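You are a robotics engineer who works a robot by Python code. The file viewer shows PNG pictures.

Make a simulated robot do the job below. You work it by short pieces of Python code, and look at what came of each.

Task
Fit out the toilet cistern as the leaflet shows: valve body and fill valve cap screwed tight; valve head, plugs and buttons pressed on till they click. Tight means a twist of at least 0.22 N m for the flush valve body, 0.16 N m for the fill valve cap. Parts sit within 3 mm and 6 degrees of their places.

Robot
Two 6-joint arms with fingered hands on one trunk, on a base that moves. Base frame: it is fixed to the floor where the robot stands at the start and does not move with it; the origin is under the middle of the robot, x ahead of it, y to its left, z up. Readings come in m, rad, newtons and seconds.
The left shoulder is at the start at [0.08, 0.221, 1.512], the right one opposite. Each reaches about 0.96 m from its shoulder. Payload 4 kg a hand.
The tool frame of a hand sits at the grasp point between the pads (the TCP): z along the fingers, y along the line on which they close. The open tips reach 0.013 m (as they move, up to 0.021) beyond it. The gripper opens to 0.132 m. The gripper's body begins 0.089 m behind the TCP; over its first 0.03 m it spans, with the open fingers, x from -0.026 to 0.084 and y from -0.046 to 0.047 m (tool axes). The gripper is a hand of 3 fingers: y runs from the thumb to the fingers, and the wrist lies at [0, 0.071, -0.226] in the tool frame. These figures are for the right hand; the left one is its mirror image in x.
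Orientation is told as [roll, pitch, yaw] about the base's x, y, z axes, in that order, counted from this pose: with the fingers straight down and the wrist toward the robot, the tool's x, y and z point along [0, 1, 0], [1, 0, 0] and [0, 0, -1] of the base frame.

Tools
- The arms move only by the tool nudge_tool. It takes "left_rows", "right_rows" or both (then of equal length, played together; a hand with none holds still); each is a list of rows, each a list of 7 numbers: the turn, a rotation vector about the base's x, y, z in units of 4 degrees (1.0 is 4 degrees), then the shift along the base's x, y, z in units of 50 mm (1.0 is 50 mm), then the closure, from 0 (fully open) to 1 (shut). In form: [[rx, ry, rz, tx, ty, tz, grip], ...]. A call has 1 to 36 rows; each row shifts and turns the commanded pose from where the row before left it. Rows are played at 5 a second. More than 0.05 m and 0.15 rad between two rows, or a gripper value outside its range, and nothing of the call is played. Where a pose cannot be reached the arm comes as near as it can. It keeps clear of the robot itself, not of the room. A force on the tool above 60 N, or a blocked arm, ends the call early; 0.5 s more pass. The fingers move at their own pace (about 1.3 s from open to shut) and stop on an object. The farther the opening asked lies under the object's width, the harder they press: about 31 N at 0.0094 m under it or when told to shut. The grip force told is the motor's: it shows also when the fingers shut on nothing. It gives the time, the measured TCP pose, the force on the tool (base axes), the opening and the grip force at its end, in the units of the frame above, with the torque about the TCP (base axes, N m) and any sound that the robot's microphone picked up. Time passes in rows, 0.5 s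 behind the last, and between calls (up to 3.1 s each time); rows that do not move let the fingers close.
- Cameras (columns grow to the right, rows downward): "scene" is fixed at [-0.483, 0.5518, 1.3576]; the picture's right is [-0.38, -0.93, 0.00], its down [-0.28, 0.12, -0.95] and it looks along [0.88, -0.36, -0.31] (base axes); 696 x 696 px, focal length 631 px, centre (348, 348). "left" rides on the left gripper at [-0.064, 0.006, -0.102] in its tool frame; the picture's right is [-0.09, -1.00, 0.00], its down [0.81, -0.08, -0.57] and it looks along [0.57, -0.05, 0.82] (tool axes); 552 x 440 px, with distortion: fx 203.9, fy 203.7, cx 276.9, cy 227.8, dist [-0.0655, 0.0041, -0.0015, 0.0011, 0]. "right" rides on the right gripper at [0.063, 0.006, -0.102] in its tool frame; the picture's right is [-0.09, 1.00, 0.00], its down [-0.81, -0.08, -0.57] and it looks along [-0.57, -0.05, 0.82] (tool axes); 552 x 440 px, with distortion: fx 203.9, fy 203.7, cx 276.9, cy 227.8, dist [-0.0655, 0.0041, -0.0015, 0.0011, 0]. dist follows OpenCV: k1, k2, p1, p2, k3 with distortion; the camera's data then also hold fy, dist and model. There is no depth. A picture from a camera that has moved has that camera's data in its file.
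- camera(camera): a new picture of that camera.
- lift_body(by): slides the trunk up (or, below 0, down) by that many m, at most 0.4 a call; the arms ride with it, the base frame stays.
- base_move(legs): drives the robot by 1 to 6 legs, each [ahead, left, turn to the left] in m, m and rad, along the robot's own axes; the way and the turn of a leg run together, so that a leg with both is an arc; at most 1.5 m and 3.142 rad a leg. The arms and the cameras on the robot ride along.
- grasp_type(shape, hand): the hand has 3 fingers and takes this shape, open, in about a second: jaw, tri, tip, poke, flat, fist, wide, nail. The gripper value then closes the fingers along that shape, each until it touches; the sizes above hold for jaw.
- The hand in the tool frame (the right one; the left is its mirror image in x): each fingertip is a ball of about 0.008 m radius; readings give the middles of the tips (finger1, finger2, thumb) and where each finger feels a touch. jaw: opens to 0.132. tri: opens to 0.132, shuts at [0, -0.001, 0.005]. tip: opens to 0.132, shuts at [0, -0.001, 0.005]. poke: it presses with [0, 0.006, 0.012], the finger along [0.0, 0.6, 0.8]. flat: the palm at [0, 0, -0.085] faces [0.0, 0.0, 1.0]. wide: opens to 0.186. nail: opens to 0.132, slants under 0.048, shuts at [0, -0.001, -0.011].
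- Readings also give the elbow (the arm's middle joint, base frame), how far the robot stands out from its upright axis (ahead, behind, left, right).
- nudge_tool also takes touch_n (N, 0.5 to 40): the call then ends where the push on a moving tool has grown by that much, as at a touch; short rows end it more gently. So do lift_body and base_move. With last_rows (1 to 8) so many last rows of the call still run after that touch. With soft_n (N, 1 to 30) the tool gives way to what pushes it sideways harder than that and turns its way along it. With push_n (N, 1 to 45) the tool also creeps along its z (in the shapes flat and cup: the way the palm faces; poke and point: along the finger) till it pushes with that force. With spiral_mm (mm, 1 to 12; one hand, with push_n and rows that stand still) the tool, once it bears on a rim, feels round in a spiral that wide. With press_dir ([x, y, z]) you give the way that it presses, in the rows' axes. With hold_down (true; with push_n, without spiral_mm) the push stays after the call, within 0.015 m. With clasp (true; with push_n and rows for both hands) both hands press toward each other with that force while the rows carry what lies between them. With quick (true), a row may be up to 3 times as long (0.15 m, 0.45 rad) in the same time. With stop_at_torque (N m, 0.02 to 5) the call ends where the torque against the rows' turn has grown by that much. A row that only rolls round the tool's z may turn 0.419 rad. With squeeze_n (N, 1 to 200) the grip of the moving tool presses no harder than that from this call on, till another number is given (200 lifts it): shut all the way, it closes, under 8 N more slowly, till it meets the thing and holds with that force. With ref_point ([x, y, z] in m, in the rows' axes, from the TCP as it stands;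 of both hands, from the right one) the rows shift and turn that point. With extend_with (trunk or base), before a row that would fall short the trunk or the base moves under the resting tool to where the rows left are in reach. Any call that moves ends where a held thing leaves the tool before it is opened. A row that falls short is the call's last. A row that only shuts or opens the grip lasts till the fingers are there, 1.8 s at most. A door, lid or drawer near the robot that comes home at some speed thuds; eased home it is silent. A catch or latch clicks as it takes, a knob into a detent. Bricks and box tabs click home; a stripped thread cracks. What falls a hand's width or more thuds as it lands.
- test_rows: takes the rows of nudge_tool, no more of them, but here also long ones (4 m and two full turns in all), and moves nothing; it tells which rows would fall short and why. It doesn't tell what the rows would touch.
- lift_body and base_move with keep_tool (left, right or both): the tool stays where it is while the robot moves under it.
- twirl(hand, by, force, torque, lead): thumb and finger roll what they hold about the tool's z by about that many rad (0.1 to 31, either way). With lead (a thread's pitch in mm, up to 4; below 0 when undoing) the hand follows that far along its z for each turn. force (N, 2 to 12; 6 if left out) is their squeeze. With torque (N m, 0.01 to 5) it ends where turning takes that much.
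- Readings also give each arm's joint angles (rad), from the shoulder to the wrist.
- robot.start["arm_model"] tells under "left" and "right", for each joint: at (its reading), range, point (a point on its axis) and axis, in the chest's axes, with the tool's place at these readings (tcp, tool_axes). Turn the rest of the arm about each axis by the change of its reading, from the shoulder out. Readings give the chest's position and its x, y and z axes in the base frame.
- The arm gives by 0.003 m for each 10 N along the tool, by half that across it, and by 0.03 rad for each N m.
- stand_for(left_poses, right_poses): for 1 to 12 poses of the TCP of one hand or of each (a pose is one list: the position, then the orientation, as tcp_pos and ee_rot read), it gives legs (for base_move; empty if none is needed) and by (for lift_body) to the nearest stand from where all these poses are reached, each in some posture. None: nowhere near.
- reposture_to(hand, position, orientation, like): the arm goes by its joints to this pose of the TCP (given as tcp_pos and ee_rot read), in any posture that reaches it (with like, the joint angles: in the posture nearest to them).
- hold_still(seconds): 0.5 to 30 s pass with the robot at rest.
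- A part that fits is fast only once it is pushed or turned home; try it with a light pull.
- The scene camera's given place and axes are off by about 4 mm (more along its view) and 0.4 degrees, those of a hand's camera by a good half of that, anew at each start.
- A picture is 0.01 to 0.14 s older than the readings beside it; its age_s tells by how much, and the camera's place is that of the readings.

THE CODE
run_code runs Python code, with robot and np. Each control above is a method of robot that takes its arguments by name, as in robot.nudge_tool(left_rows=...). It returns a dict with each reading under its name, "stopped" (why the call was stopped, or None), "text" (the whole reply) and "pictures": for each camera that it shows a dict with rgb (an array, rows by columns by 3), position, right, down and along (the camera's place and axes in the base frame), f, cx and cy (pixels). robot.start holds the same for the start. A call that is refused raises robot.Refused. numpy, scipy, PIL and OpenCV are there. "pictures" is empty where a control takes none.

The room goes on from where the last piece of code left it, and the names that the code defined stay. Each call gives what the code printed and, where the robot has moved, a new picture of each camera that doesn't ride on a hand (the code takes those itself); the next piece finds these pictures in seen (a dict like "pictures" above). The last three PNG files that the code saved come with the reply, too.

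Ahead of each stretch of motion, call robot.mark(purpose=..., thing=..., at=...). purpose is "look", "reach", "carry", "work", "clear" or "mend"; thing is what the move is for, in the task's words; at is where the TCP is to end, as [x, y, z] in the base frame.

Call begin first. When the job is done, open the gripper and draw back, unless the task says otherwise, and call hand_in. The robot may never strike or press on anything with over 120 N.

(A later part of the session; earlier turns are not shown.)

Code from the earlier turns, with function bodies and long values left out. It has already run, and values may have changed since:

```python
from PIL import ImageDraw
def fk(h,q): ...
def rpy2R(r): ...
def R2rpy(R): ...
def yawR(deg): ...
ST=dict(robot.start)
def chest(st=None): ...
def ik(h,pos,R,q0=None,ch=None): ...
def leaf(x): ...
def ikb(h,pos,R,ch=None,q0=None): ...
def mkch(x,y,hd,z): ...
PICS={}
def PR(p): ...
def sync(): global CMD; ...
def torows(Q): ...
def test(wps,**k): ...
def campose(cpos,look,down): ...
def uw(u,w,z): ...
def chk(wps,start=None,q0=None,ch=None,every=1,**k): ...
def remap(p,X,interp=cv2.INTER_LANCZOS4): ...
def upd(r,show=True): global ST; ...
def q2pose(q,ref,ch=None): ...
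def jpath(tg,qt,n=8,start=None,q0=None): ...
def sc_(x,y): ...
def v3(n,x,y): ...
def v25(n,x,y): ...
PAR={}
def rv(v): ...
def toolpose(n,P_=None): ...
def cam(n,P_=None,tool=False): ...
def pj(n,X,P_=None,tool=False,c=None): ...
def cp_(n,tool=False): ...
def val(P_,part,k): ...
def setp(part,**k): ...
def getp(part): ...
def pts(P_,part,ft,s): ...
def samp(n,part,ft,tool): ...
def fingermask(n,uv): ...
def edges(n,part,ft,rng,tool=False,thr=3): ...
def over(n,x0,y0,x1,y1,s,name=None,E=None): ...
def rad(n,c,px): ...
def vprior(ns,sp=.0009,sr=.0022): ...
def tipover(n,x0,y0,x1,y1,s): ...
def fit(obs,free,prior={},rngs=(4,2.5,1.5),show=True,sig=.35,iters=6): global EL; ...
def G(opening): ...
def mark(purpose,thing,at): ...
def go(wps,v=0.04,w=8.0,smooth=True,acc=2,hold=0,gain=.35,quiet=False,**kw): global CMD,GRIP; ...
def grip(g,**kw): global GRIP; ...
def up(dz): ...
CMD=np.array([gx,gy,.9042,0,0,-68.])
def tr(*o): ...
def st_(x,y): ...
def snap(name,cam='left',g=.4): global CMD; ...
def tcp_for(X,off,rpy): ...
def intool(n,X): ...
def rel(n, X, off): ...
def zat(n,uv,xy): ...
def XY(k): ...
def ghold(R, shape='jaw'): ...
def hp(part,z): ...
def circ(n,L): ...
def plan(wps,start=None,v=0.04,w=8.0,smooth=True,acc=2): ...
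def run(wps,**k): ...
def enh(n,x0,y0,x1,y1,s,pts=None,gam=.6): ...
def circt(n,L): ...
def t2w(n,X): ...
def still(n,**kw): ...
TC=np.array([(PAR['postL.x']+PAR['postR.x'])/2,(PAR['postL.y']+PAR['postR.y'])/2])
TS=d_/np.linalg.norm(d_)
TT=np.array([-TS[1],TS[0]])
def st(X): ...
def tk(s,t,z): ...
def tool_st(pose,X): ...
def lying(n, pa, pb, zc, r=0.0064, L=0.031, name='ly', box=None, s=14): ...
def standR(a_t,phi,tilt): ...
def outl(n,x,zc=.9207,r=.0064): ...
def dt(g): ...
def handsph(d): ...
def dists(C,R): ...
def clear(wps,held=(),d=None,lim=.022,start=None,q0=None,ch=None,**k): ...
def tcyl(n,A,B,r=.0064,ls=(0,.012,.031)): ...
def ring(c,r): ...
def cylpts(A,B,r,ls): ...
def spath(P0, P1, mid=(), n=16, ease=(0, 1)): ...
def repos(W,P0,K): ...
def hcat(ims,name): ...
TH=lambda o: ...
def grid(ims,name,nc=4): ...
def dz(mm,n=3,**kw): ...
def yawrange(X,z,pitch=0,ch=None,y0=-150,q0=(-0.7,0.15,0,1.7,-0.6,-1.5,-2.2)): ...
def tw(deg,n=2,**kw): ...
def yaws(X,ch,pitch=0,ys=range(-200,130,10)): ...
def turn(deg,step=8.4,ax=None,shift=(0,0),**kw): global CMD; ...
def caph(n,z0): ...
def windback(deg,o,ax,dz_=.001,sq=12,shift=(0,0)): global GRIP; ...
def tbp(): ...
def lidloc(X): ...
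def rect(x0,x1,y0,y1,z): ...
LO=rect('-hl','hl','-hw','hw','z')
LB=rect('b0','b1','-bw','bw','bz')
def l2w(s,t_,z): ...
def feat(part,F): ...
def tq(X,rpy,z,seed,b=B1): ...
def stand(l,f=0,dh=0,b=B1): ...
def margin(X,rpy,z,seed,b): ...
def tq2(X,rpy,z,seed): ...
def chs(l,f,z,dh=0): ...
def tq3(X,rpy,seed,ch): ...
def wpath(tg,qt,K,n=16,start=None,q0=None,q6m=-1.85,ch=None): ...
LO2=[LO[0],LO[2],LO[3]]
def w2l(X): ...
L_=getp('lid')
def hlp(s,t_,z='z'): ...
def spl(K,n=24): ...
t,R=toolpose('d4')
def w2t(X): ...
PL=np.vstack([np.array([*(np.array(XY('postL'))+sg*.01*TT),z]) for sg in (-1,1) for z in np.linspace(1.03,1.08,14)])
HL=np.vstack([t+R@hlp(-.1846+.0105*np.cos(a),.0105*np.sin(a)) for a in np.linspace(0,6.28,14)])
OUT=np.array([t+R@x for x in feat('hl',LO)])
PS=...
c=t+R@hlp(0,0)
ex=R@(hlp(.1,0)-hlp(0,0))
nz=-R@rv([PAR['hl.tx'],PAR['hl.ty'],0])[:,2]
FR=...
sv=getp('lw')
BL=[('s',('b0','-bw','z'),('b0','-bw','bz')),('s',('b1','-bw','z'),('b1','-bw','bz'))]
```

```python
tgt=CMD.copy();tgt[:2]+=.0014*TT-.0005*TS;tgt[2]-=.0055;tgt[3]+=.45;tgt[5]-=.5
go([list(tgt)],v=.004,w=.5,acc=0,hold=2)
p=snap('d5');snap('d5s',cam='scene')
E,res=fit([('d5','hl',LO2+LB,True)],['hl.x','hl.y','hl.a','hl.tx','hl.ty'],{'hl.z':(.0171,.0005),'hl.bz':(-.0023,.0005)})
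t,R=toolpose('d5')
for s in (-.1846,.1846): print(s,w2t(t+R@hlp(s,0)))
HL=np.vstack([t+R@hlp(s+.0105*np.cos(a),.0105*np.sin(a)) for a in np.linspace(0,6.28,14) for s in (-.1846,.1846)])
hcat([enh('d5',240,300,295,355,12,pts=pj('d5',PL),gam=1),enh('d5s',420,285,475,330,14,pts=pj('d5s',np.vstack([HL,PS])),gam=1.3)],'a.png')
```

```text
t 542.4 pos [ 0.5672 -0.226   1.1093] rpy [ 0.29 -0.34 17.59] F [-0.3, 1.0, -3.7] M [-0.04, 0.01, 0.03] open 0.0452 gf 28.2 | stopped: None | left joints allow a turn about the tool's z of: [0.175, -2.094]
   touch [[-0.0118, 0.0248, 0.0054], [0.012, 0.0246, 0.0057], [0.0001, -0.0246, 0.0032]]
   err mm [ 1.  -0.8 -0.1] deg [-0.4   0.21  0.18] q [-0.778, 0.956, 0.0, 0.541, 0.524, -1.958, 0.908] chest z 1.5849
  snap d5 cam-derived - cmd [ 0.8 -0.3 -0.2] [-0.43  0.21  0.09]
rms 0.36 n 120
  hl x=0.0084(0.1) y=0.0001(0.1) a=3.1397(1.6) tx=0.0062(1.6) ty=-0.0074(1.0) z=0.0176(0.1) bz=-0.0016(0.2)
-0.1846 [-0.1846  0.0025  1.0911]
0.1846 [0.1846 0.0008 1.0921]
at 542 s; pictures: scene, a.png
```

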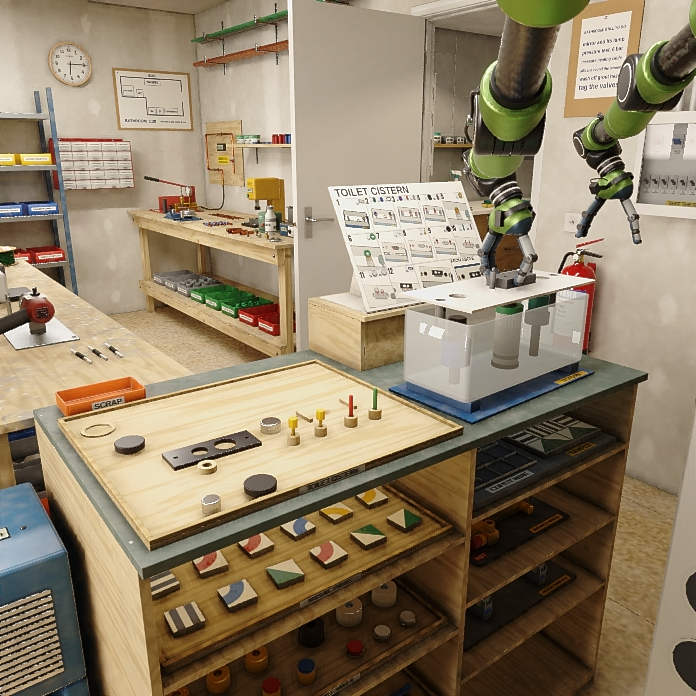

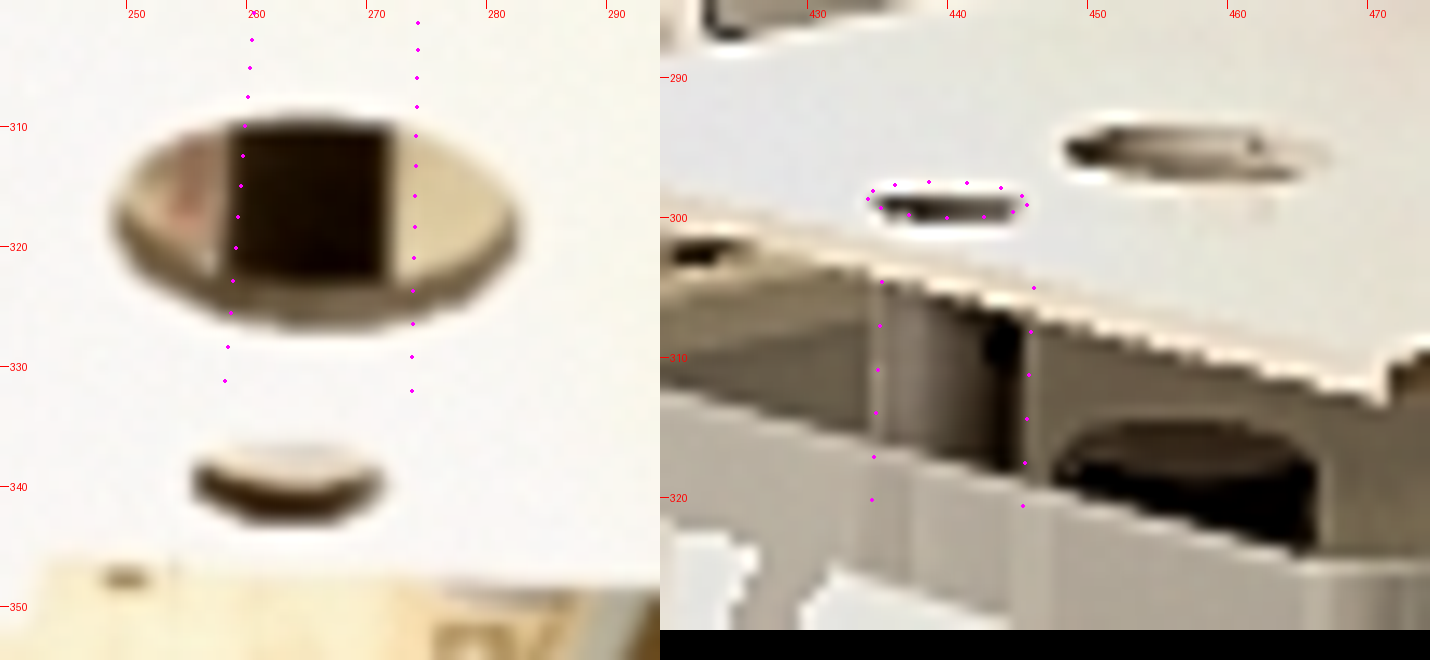

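```python
r=upd(robot.lift_body(by=-0.012,touch_n=4));print(ST['chest position'])
if not r['stopped']:
    r=upd(robot.lift_body(by=-0.0165,touch_n=4));print(ST['chest position'])
sync()
p=snap('d6');snap('d6s',cam='scene')
hcat([enh('d6',200,270,340,370,6,gam=1),enh('d6s',390,260,610,340,5,gam=1.3)],'a.png')
```

```text
t 543.8 pos [ 0.567  -0.2252  1.0969] rpy [ 0.29 -0.34 17.59] F [-0.3, 0.6, -3.8] M [0.0, 0.03, 0.03] open 0.0451 gf 27.9 | stopped: None | 
   touch [[-0.0114, 0.0252, 0.0053], [0.0108, 0.0253, 0.0061], [-0.0001, -0.0245, 0.0028]]
[0.0341, -0.113, 1.5727]
t 545.8 pos [ 0.5671 -0.2267  1.0826] rpy [ 0.4  -0.29 17.65] F [0.0, -0.4, -3.1] M [0.02, -0.02, 0.03] open 0.0451 gf 28.2 | stopped: the force on the tool changed by as much as was asked; the commanded pose is now the measured one | stopped: the force on the tool changed by as much as was asked; the commanded pose is now the measured one
   touch [[-0.0123, 0.0248, 0.0055], [0.0114, 0.025, 0.0054], [0.0001, -0.0245, 0.0035]]
[0.0345, -0.1132, 1.5577]
  snap d6 cam-derived - cmd [0.9 0.4 0.5] [ 0.   -0.04 -0.12]
at 546 s; pictures: scene, a.png
```

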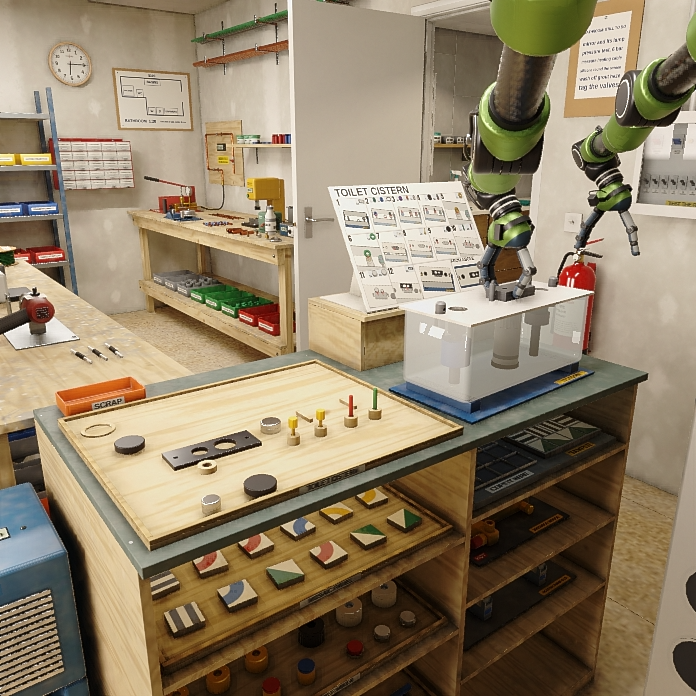

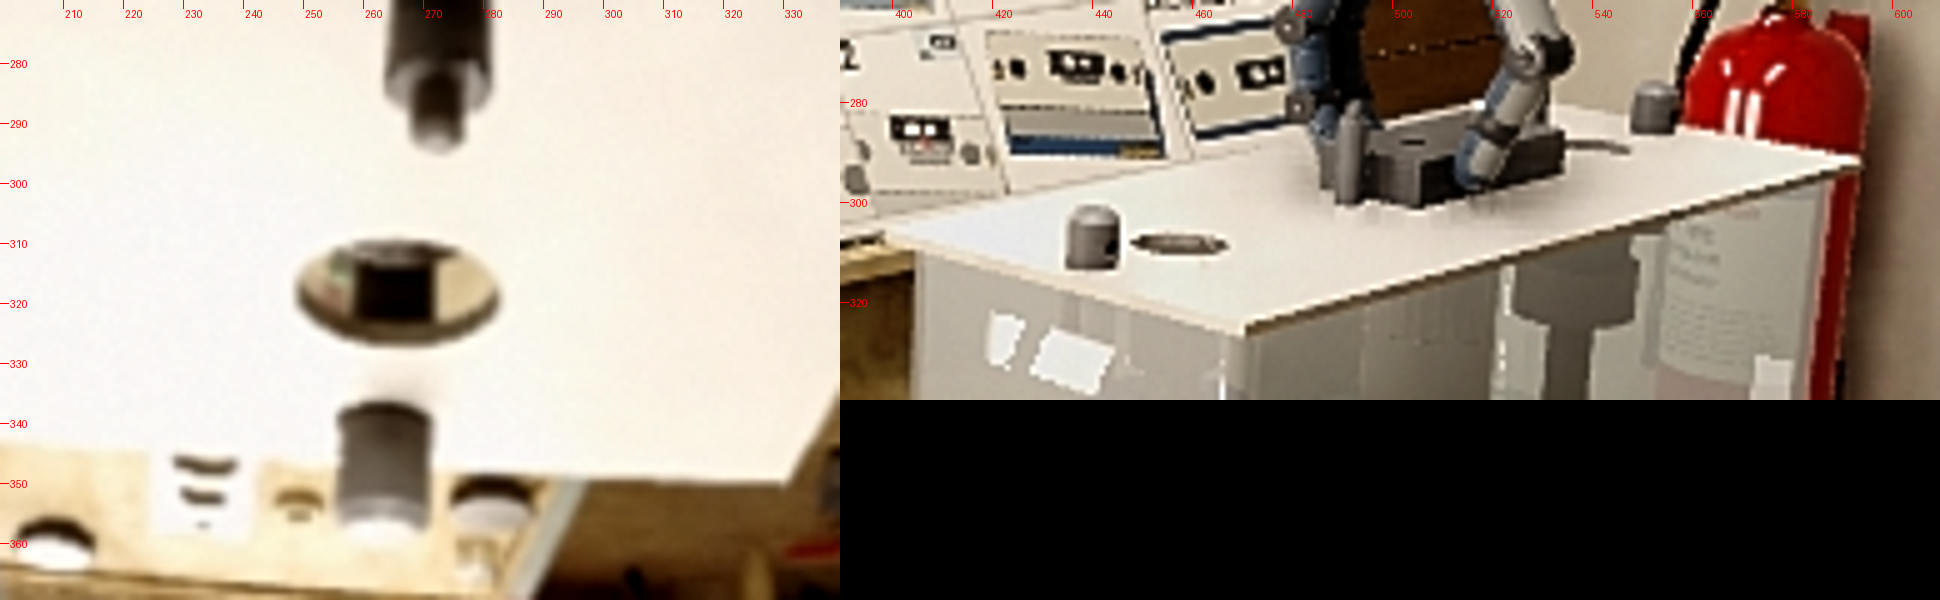

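```python
r=dz(-2.2,3);sync()
p=snap('d7');snap('d7s',cam='scene')
E,res=fit([('d7','hl',LO2+LB,True)],['hl.x','hl.y','hl.a','hl.tx','hl.ty'],{'hl.z':(.0171,.0005),'hl.bz':(-.0023,.0005)})
t,R=toolpose('d7')
for s in (-.1846,.1846): print(s,w2t(t+R@hlp(s,0)))
for t_ in (-.09,.09): print('t',t_,w2t(t+R@hlp(0,t_)))
```

```text
dz -2.2 z [0.567, -0.2263, 1.0824] meanF [0.94, -1.17, 0.06] M [-0.04, 0.06, -0.02] None None
  snap d7 cam-derived - cmd [1.  0.4 0.5] [ 0.01  0.08 -0.21]
rms 0.37 n 119
  hl x=0.0084(0.1) y=-0.0002(0.1) a=3.1390(1.6) tx=0.0066(1.7) ty=-0.0046(0.9) z=0.0172(0.1) bz=-0.0019(0.2)
-0.1846 [-0.1839  0.0022  1.0656]
0.1846 [0.1853 0.0011 1.0654]
t -0.09 [0.001  0.0916 1.0655]
t 0.09 [ 0.0005 -0.0884  1.0655]
at 547 s; pictures: scene
```

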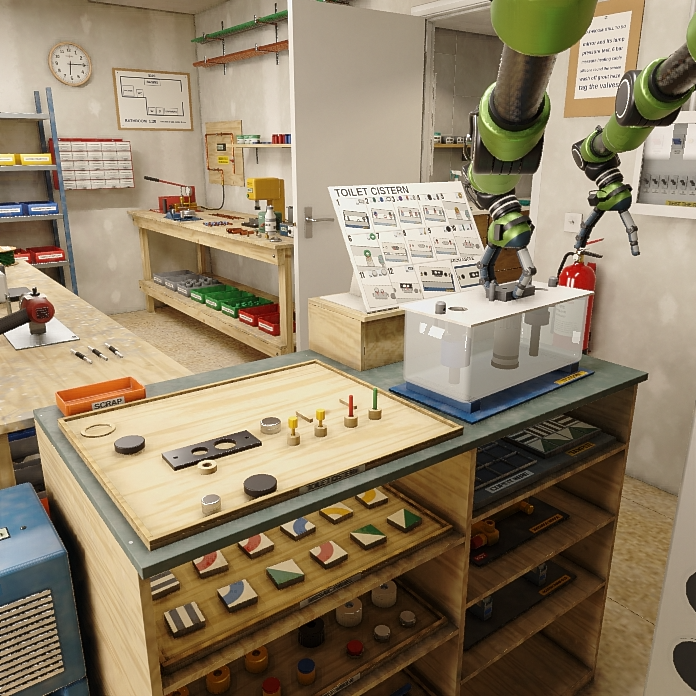

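```python
def views(X,nmax=12,maxd=.3,dirn=None):
    out=[]
    for n,p in PICS.items():
        if 'dist' not in p: continue
        o,R=cam(n);Xc=(np.array(X)-o)@R
        if Xc[2]<.45*np.linalg.norm(Xc): continue
        uv=pj(n,np.array([X]))
        if not(12<uv[0,0]<540 and 12<uv[0,1]<428) or not fingermask(n,uv)[0]: continue
        d=np.linalg.norm(Xc);v=(o-X)/d
        if d<maxd and (dirn is None or abs(v@dirn)>.3): out.append((d,n,uv[0],v))
    return sorted(out,key=lambda a:a[0])[:nmax]
def tiles(V,name,hw=.03,s=300,nc=4,gam=.7,pts=None):
    ims=[]
    for d,n,uv,v in V:
        h=int(np.clip(hw/d*204*1.2,10,90));x0=int(np.clip(uv[0]-h,0,552-2*h));y0=int(np.clip(uv[1]-h,0,440-2*h))
        im=enh(n,x0,y0,x0+2*h,y0+2*h,max(2,round(s/(2*h))),gam=gam,pts=None if pts is None else pj(n,pts));ImageDraw.Draw(im).text((40,20),f'{n} {d:.2f}',fill=(0,255,255));ims.append(im)
    grid(ims,name,nc)
T3=np.r_[TT,0]
V=views(np.r_[XY('postL'),1.072],dirn=T3);print([(n,round(d,2),v.round(2)) for d,n,uv,v in V]);tiles(V,'a.png',hw=.02)
V=views(np.r_[XY('postR'),1.072],dirn=T3);print([(n,round(d,2),v.round(2)) for d,n,uv,v in V]);tiles(V,'b.png',hw=.02)
V=views(np.array([.4472,.2217,.92]));print([(n,round(d,2),v.round(2)) for d,n,uv,v in V]);tiles(V,'c.png',hw=.03)
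```

```text
[('f10', np.float64(0.04), array([-0.68,  0.04,  0.73])), ('k14', np.float64(0.08), array([-0.34,  0.01,  0.94])), ('k12', np.float64(0.08), array([-0.33,  0.01,  0.94])), ('k13', np.float64(0.08), array([-0.32,  0.02,  0.95])), ('k7', np.float64(0.08), array([-0.33,  0.02,  0.94])), ('k10', np.float64(0.08), array([-0.34,  0.01,  0.94])), ('o8', np.float64(0.08), array([-0.36, -0.02,  0.93])), ('c10', np.float64(0.08), array([-0.47, -0.12,  0.87])), ('k25', np.float64(0.08), array([-0.39, -0.03,  0.92])), ('k23', np.float64(0.08), array([-0.4 , -0.04,  0.92])), ('k24', np.float64(0.08), array([-0.37, -0.04,  0.93])), ('c9', np.float64(0.09), array([-0.49, -0.2 ,  0.85]))]
[]
Traceback (most recent call last):
  File "code220", line 20, in <module>
    V=views(np.r_[XY('postR'),1.072],dirn=T3);print([(n,round(d,2),v.round(2)) for d,n,uv,v in V]);tiles(V,'b.png',hw=.02)
                                                                                                   ~~~~~^^^^^^^^^^^^^^^^^^
  File "code220", line 17, in tiles
    grid(ims,name,nc)
    ~~~~^^^^^^^^^^^^^
  File "code122", line 12, in grid
    w=max(i.width for i in ims);h=max(i.height for i in ims);o=Image.new('RGB',(w*min(nc,len(ims)),h*((len(ims)-1)//nc+1)))
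ValueError: max() iterable argument is empty
at 547 s; pictures: a.png
```

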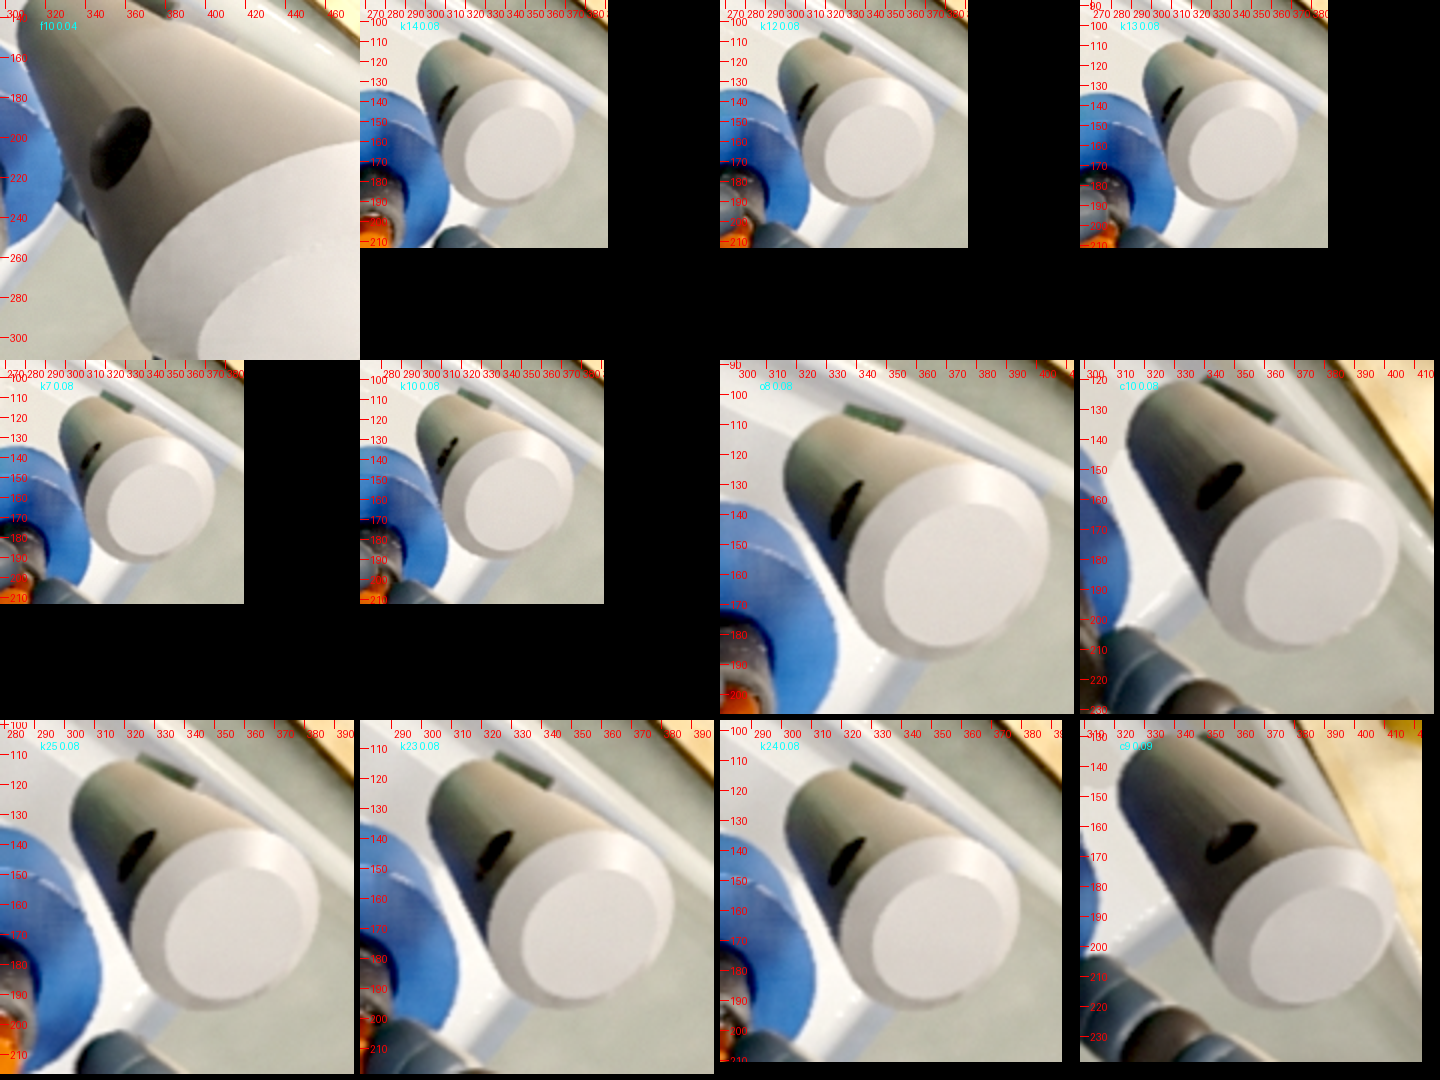

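```python
_pts0,_samp0=pts,samp
def pts(P_,part,ft,s):
    if ft[0]=='h':
        g=lambda k:val(P_,part,k);rp_,rh,zh,an=[g(k) for k in ft[1:5]]
        la=rh*np.cos(s);ra=np.sqrt(rp_**2-la**2)
        return np.stack([P_[part+'.x']+ra*np.cos(an)-la*np.sin(an),P_[part+'.y']+ra*np.sin(an)+la*np.cos(an),zh+rh*np.sin(s)],1)
    return _pts0(P_,part,ft,s)
def samp(n,part,ft,tool):
    if ft[0]=='h': s=np.linspace(0,2*np.pi,24,endpoint=False);return s,s+1e-3
    return _samp0(n,part,ft,tool)
setp('pL',x=PAR['postL.x'],y=PAR['postL.y'],r=.01,rt=.007,z=1.0838,zc=1.0808,z0=1.055,rh=.0035,zh=1.070,an=np.radians(197.9))
HF=[('h','r','rh','zh','an')];PF=[('c','rt','z','all'),('c','r','zc','all'),('l','r','z0','zc')]
ns=['f10','c9','c10','k25']
for n in ns:
    vp=vprior([n],.0015,.002)
    fit([(n,'pL',PF)],[],vp,rngs=(8,4,2,1.5),show=True)
P_=np.vstack([pts(PAR,'pL',f,np.linspace(0,6.28,24)) for f in HF+PF[:2]])
hcat([enh('f10',300,130,500,330,3,pts=pj('f10',P_),gam=.7),enh('c9',310,130,410,230,6,pts=pj('c9',P_),gam=.7),enh('c10',300,115,400,215,6,pts=pj('c10',P_),gam=.7)],'a.png')
V=views(np.array([.4472,.2217,.92]));print([(n,round(d,2),v.round(2)) for d,n,uv,v in V]);tiles(V,'c.png',hw=.03)
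```

```text
rms 0.28 n 22
  v.f10 0=-0.0009(0.2) 1=-0.0013(0.1) 2=-0.0001(0.1) 3=0.0002(1.7) 4=-0.0001(1.9) 5=0.0001(2.0)
rms 0.3 n 146
  v.c9 0=-0.0005(0.2) 1=-0.0014(0.1) 2=-0.0030(0.2) 3=-0.0013(1.8) 4=-0.0004(1.9) 5=0.0001(2.0)
rms 0.26 n 150
  v.c10 0=0.0004(0.2) 1=-0.0011(0.1) 2=-0.0023(0.2) 3=-0.0011(1.8) 4=-0.0001(1.9) 5=0.0000(2.0)
rms 0.2 n 158
  v.k25 0=-0.0005(0.1) 1=-0.0017(0.1) 2=-0.0030(0.2) 3=-0.0011(1.8) 4=-0.0001(1.9) 5=0.0001(2.0)
[('b0', np.float64(0.13), array([-0.03, -0.28,  0.96])), ('b1', np.float64(0.13), array([-0.03, -0.28,  0.96])), ('n1', np.float64(0.17), array([-0.84,  0.09,  0.53])), ('f7', np.float64(0.18), array([-0.68, -0.36,  0.64])), ('f6', np.float64(0.18), array([-0.68, -0.36,  0.64])), ('n0', np.float64(0.19), array([-0.75,  0.08,  0.66])), ('g3', np.float64(0.19), array([-0.66,  0.59,  0.46])), ('f1', np.float64(0.19), array([-0.69, -0.36,  0.62])), ('f2', np.float64(0.19), array([-0.69, -0.36,  0.62])), ('g2', np.float64(0.2), array([-0.63,  0.57,  0.52])), ('g4', np.float64(0.21), array([-0.6 ,  0.54,  0.59])), ('g0', np.float64(0.23), array([-0.07, -0.3 ,  0.95]))]
at 547 s; pictures: a.png, c.png
```

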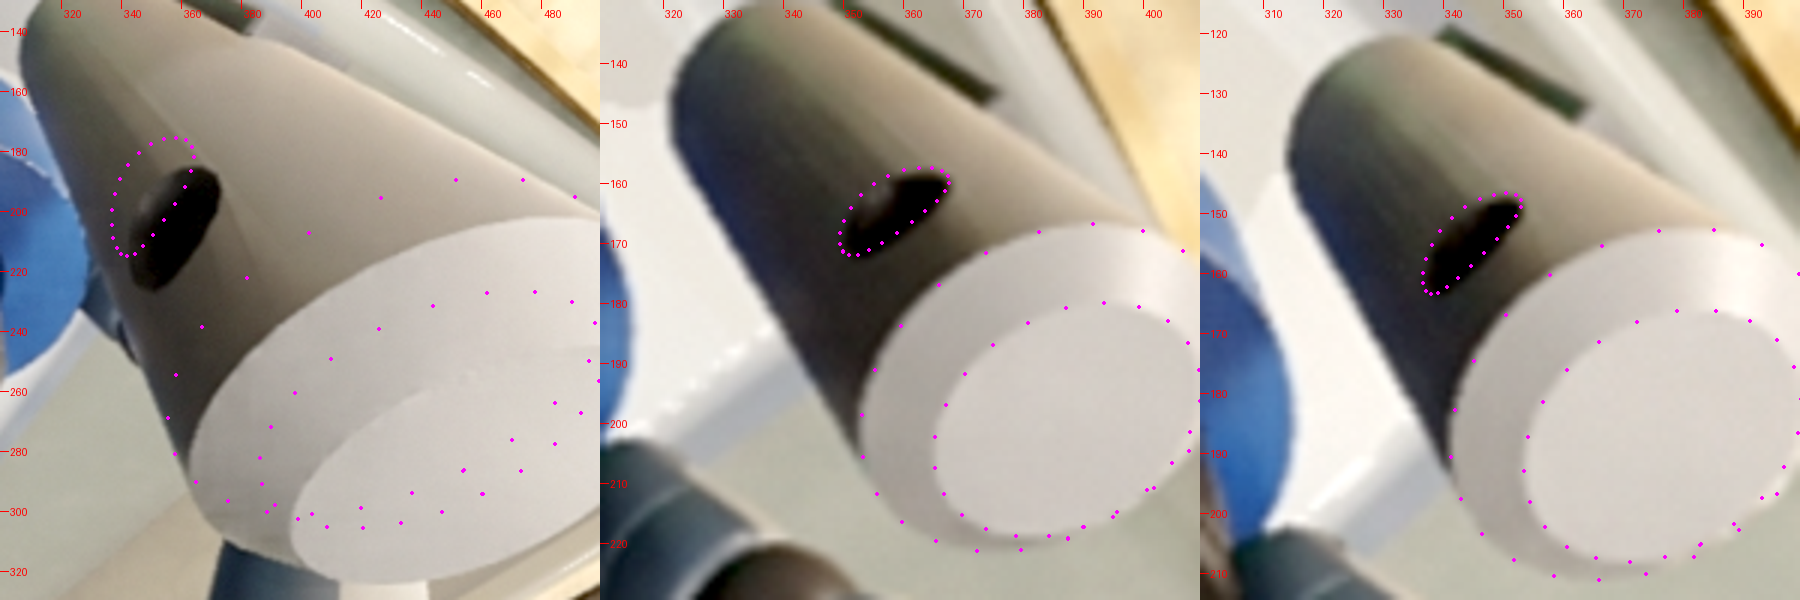

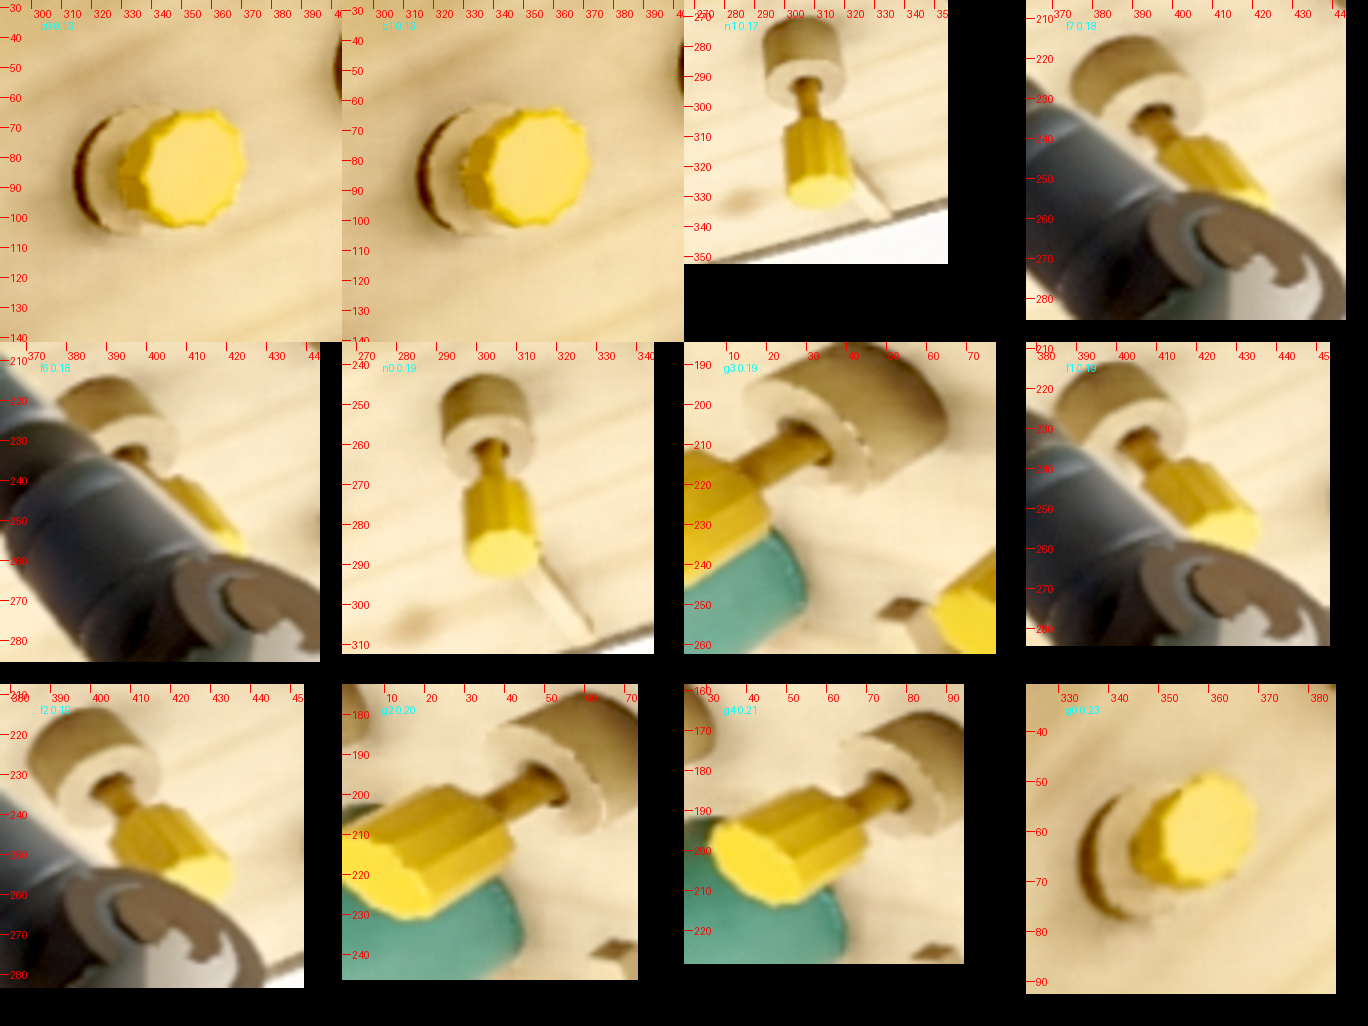

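```python
ns=['f10','c9','c10','k25','k14','o8','c7','c8']
for n in ns:
    for i in range(6): PAR[f'v.{n}.{i}']=0.
setp('pL',x=PAR['postL.x']+.0003,y=PAR['postL.y']+.0014,z=1.0865,zc=1.0835,zh=1.073,z0=1.06)
for n in ns: fit([(n,'pL',PF)],[],vprior([n],.0015,.002),rngs=(8,4,2,1.5),show=False)
E,res=fit([(n,'pL',PF+HF) for n in ns],['pL.'+k for k in ('x','y','r','rt','z','zc','rh','zh','an')],vprior(ns,.0008,.002),rngs=(4,2,1.5))
print(w2t([*XY('pL'),0]),np.degrees(PAR['pL.an'])-180)
hcat([over('f10',300,130,500,330,3),over('c9',310,130,410,230,6),over('c10',300,115,400,215,6)],'a.png')
setp('pn2',x=.4472,y=.2217,z=.934,zs=.918,r=.008,rs=.003,zh=.905,rH=.011,rHi=.004)
setp('pn1',x=.4334,y=.2748,z=.934,zs=.918,r=.008,rs=.003,zh=.905,rH=.011,rHi=.004)
def pinpts(k): return np.vstack([ring([*XY(k),PAR[k+'.'+z]],PAR[k+'.'+r])[::2] for r,z in (('r','z'),('r','zs'),('rH','zh'))]+[ring([*XY(k),.89],PAR[k+'.rH'])[::2]])
V=[v for v in views(np.array([.4472,.2217,.92]),30) if v[1] in ('b0','n1','n0','g2','g4','d1','d2','d3')];tiles(V,'c.png',hw=.03,s=400,pts=pinpts('pn2'))
```

```text
rms 0.23 n 1251
  pL x=0.5070(0.4) y=-0.0411(0.3) r=0.0100(0.1) rt=0.0070(0.1) z=1.0865(0.6) zc=1.0835(0.6) rh=0.0034(0.1) zh=1.0734(0.7) an=3.4538(4.7)
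[-0.1855  0.0011  0.    ] 17.886526282194524
at 547 s; pictures: a.png, c.png
```

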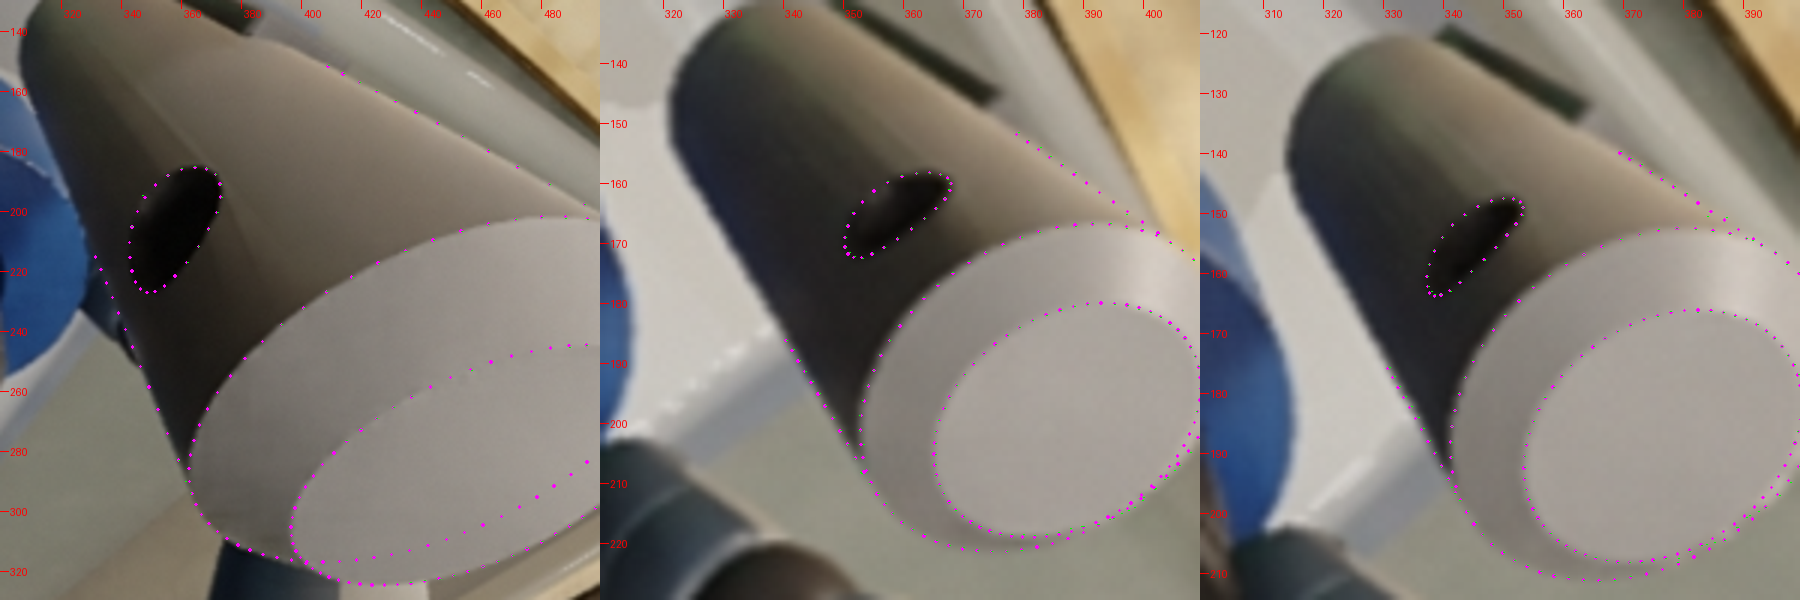

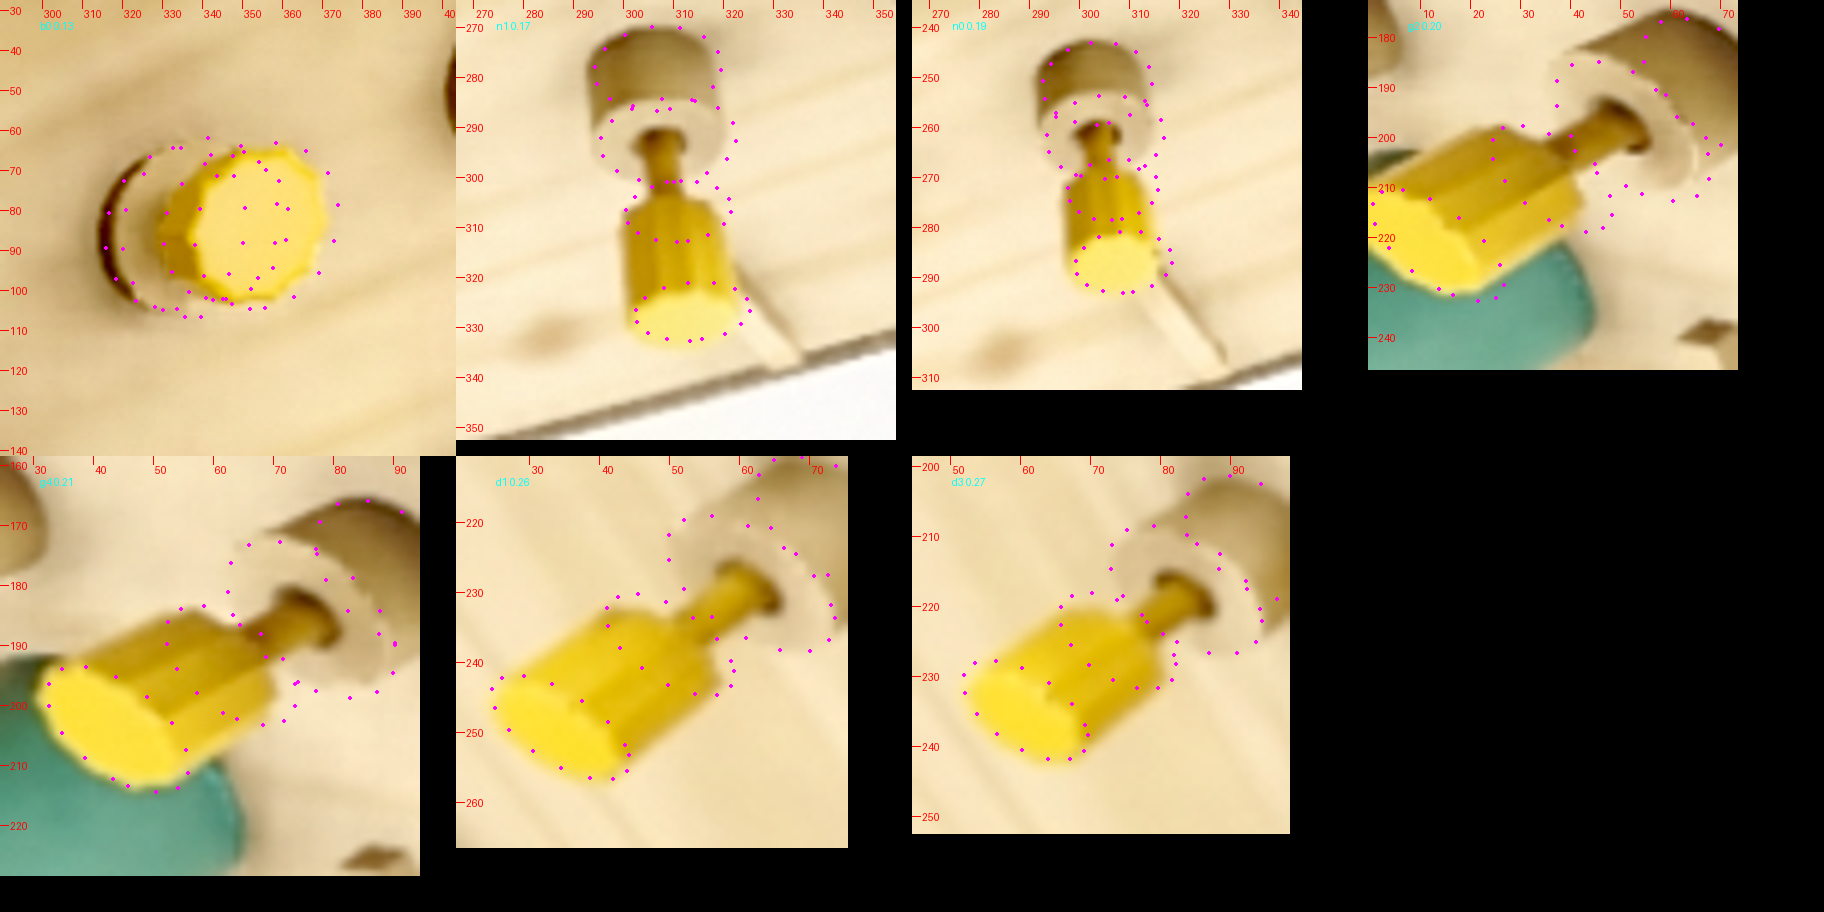

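```python
PNF=[('c','r','z','far',100),('c','r','zs','near',70),('l','r','zs','z')]
SHF=[('l','rs','za','zb')]
HOF=[('c','rH','tray.z','near',70),('c','rH','zh','near',70),('l','rH','tray.z','zh')]
for k in ('pn1','pn2'): setp(k,zs=.919,r=.0078,za=.909,zb=.914,z=.9345)
o2=[];used=set()
for k in ('pn2','pn1'):
    for d,n,uv,v in views(np.r_[XY(k),.92],30):
        if n in ('n1','n0','g2','g4','d1','d3','f2','g3'):
            o2.append((n,k,PNF+SHF+HOF));used.add(n)
        if n=='b0': o2.append((n,k,[('c','r','z','all')]));used.add(n)
print([(a,b) for a,b,c in o2])
E,res=fit(o2,[f'{k}.{a}' for k in ('pn1','pn2') for a in ('x','y','z','zs','r','rs','zh','rH')],vprior(sorted(used),.0008,.002),rngs=(3,2,1.5))
ims=[]
for n,k,_ in o2:
    uv=pj(n,np.array([np.r_[XY(k),.915]]))[0];x0=int(np.clip(uv[0]-40,0,472));y0=int(np.clip(uv[1]-40,0,360));ims.append(over(n,x0,y0,x0+80,y0+80,5))
grid(ims[:12],'a.png',4)
```

```text
[('b0', 'pn2'), ('n1', 'pn2'), ('n0', 'pn2'), ('g3', 'pn2'), ('f2', 'pn2'), ('g2', 'pn2'), ('g4', 'pn2'), ('d1', 'pn2'), ('d3', 'pn2'), ('b0', 'pn1'), ('g3', 'pn1'), ('g2', 'pn1'), ('g4', 'pn1'), ('f2', 'pn1'), ('d3', 'pn1')]
rms 0.38 n 1468
  pn1 x=0.4325(0.3) y=0.2735(0.3) z=0.9351(0.1) zs=0.9202(0.2) r=0.0076(0.0) rs=0.0027(0.1) zh=0.9052(0.2) rH=0.0108(0.1)
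  pn2 x=0.4463(0.3) y=0.2206(0.3) z=0.9352(0.1) zs=0.9202(0.1) r=0.0076(0.0) rs=0.0028(0.0) zh=0.9052(0.1) rH=0.0109(0.0)
at 547 s; pictures: a.png
```

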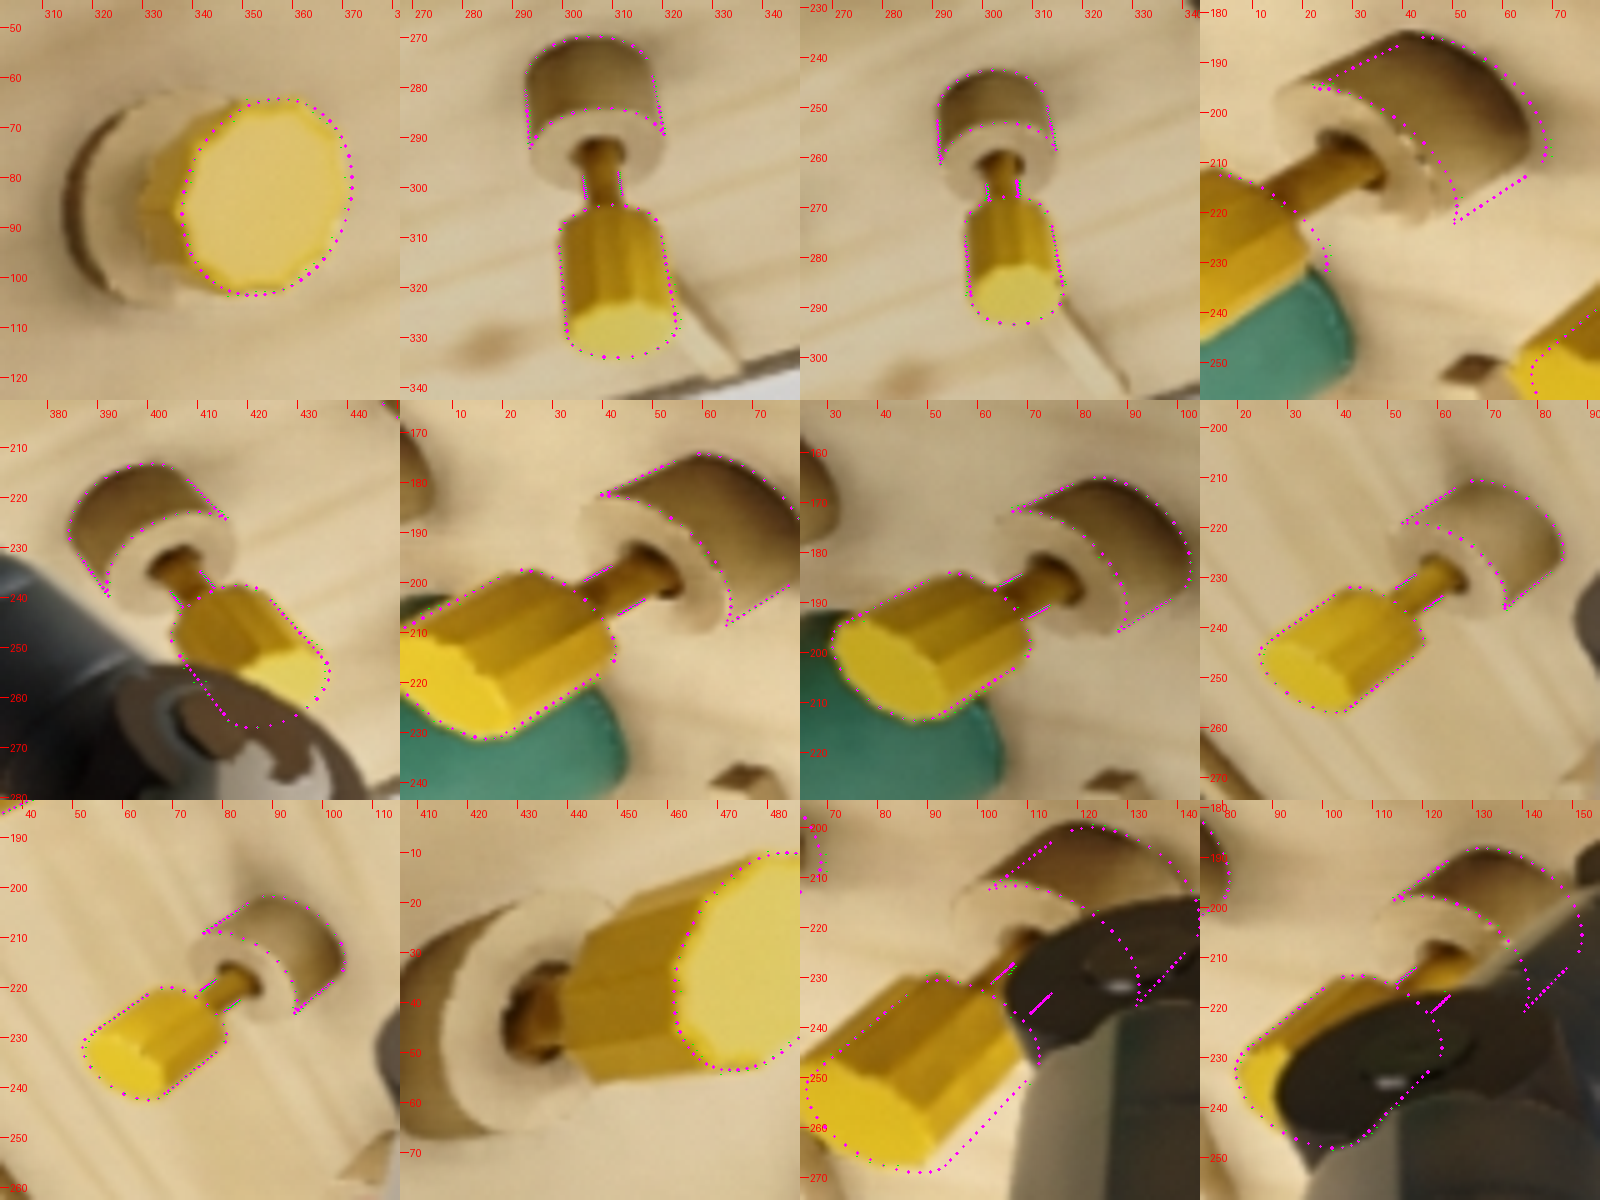

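```python
ns=['h2','h4','h5','h6','h7','h8','h9','k0','k1','k2','k3','k4']
ims=[]
for n in ns:
    p=PICS[n];print(n,p['tcp'],np.degrees(p['rot']).round(0),p['tips'].tolist())
    im=enh(n,215,140,345,290,3,gam=.7);ImageDraw.Draw(im).text((40,20),n,fill=(0,255,255));ims.append(im)
grid(ims,'a.png',4)
```

```text
h2 [0.3954 0.4183 0.9366] [-73. -30. 137.] [[-0.0122, 0.0038, 0.0037], [0.0121, 0.01, 0.0045], [0.0, -0.0101, 0.0046]]
h4 [0.3946 0.4179 0.9256] [-73. -30. 137.] [[-0.0121, 0.0239, 0.0054], [0.0124, 0.0236, 0.0047], [0.0, -0.0245, 0.0036]]
h5 [0.3946 0.4266 0.9646] [  0.   0. -95.] [[-0.0121, 0.0239, 0.0054], [0.0124, 0.0236, 0.0047], [0.0, -0.0245, 0.0036]]
h6 [0.3983 0.4326 0.9184] [ -6. -14. -94.] [[-0.0121, 0.0239, 0.0054], [0.0124, 0.0236, 0.0047], [0.0, -0.0245, 0.0036]]
h7 [0.3981 0.4324 0.9185] [ -6. -14. -94.] [[-0.0119, 0.0088, 0.0052], [0.0118, 0.0076, 0.0052], [-0.0003, -0.0099, 0.0036]]
h8 [ 0.5276 -0.0879  1.0736] [   0.    0. -146.] [[-0.0119, 0.0088, 0.0052], [0.0117, 0.0069, 0.0047], [0.0006, -0.0094, 0.0026]]
h9 [ 0.5245 -0.0884  1.0458] [  -0.    0. -146.] [[-0.0121, 0.0082, 0.0055], [0.0117, 0.0069, 0.0047], [0.0006, -0.0094, 0.0026]]
k0 [ 0.5224 -0.0911  1.1263] [  -0.   28. -110.] [[-0.0121, 0.0744, 0.0051], [0.0129, 0.0739, 0.0052], [-0.0006, -0.0747, 0.0049]]
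k1 [ 0.5223 -0.0913  1.1263] [  -0.   28. -110.] [[-0.0129, 0.0134, -0.0206], [0.0122, 0.0123, -0.0206], [-0.0002, 0.0259, -0.0139]]
k2 [ 0.5159 -0.1245  1.0609] [   0.    0. -104.] [[-0.0121, 0.0366, 0.0049], [0.0118, 0.0348, 0.0052], [0.0, -0.037, 0.0039]]
k3 [ 0.5163 -0.1237  1.0539] [   0.    3. -104.] [[-0.0121, 0.0366, 0.0049], [0.0118, 0.0348, 0.0052], [-0.0004, -0.036, 0.0052]]
k4 [ 0.5124 -0.1277  1.0531] [   1.    5. -104.] [[-0.0121, 0.0366, 0.0049], [0.0118, 0.0348, 0.0052], [0.0, -0.0371, 0.0037]]
at 547 s; pictures: a.png
```

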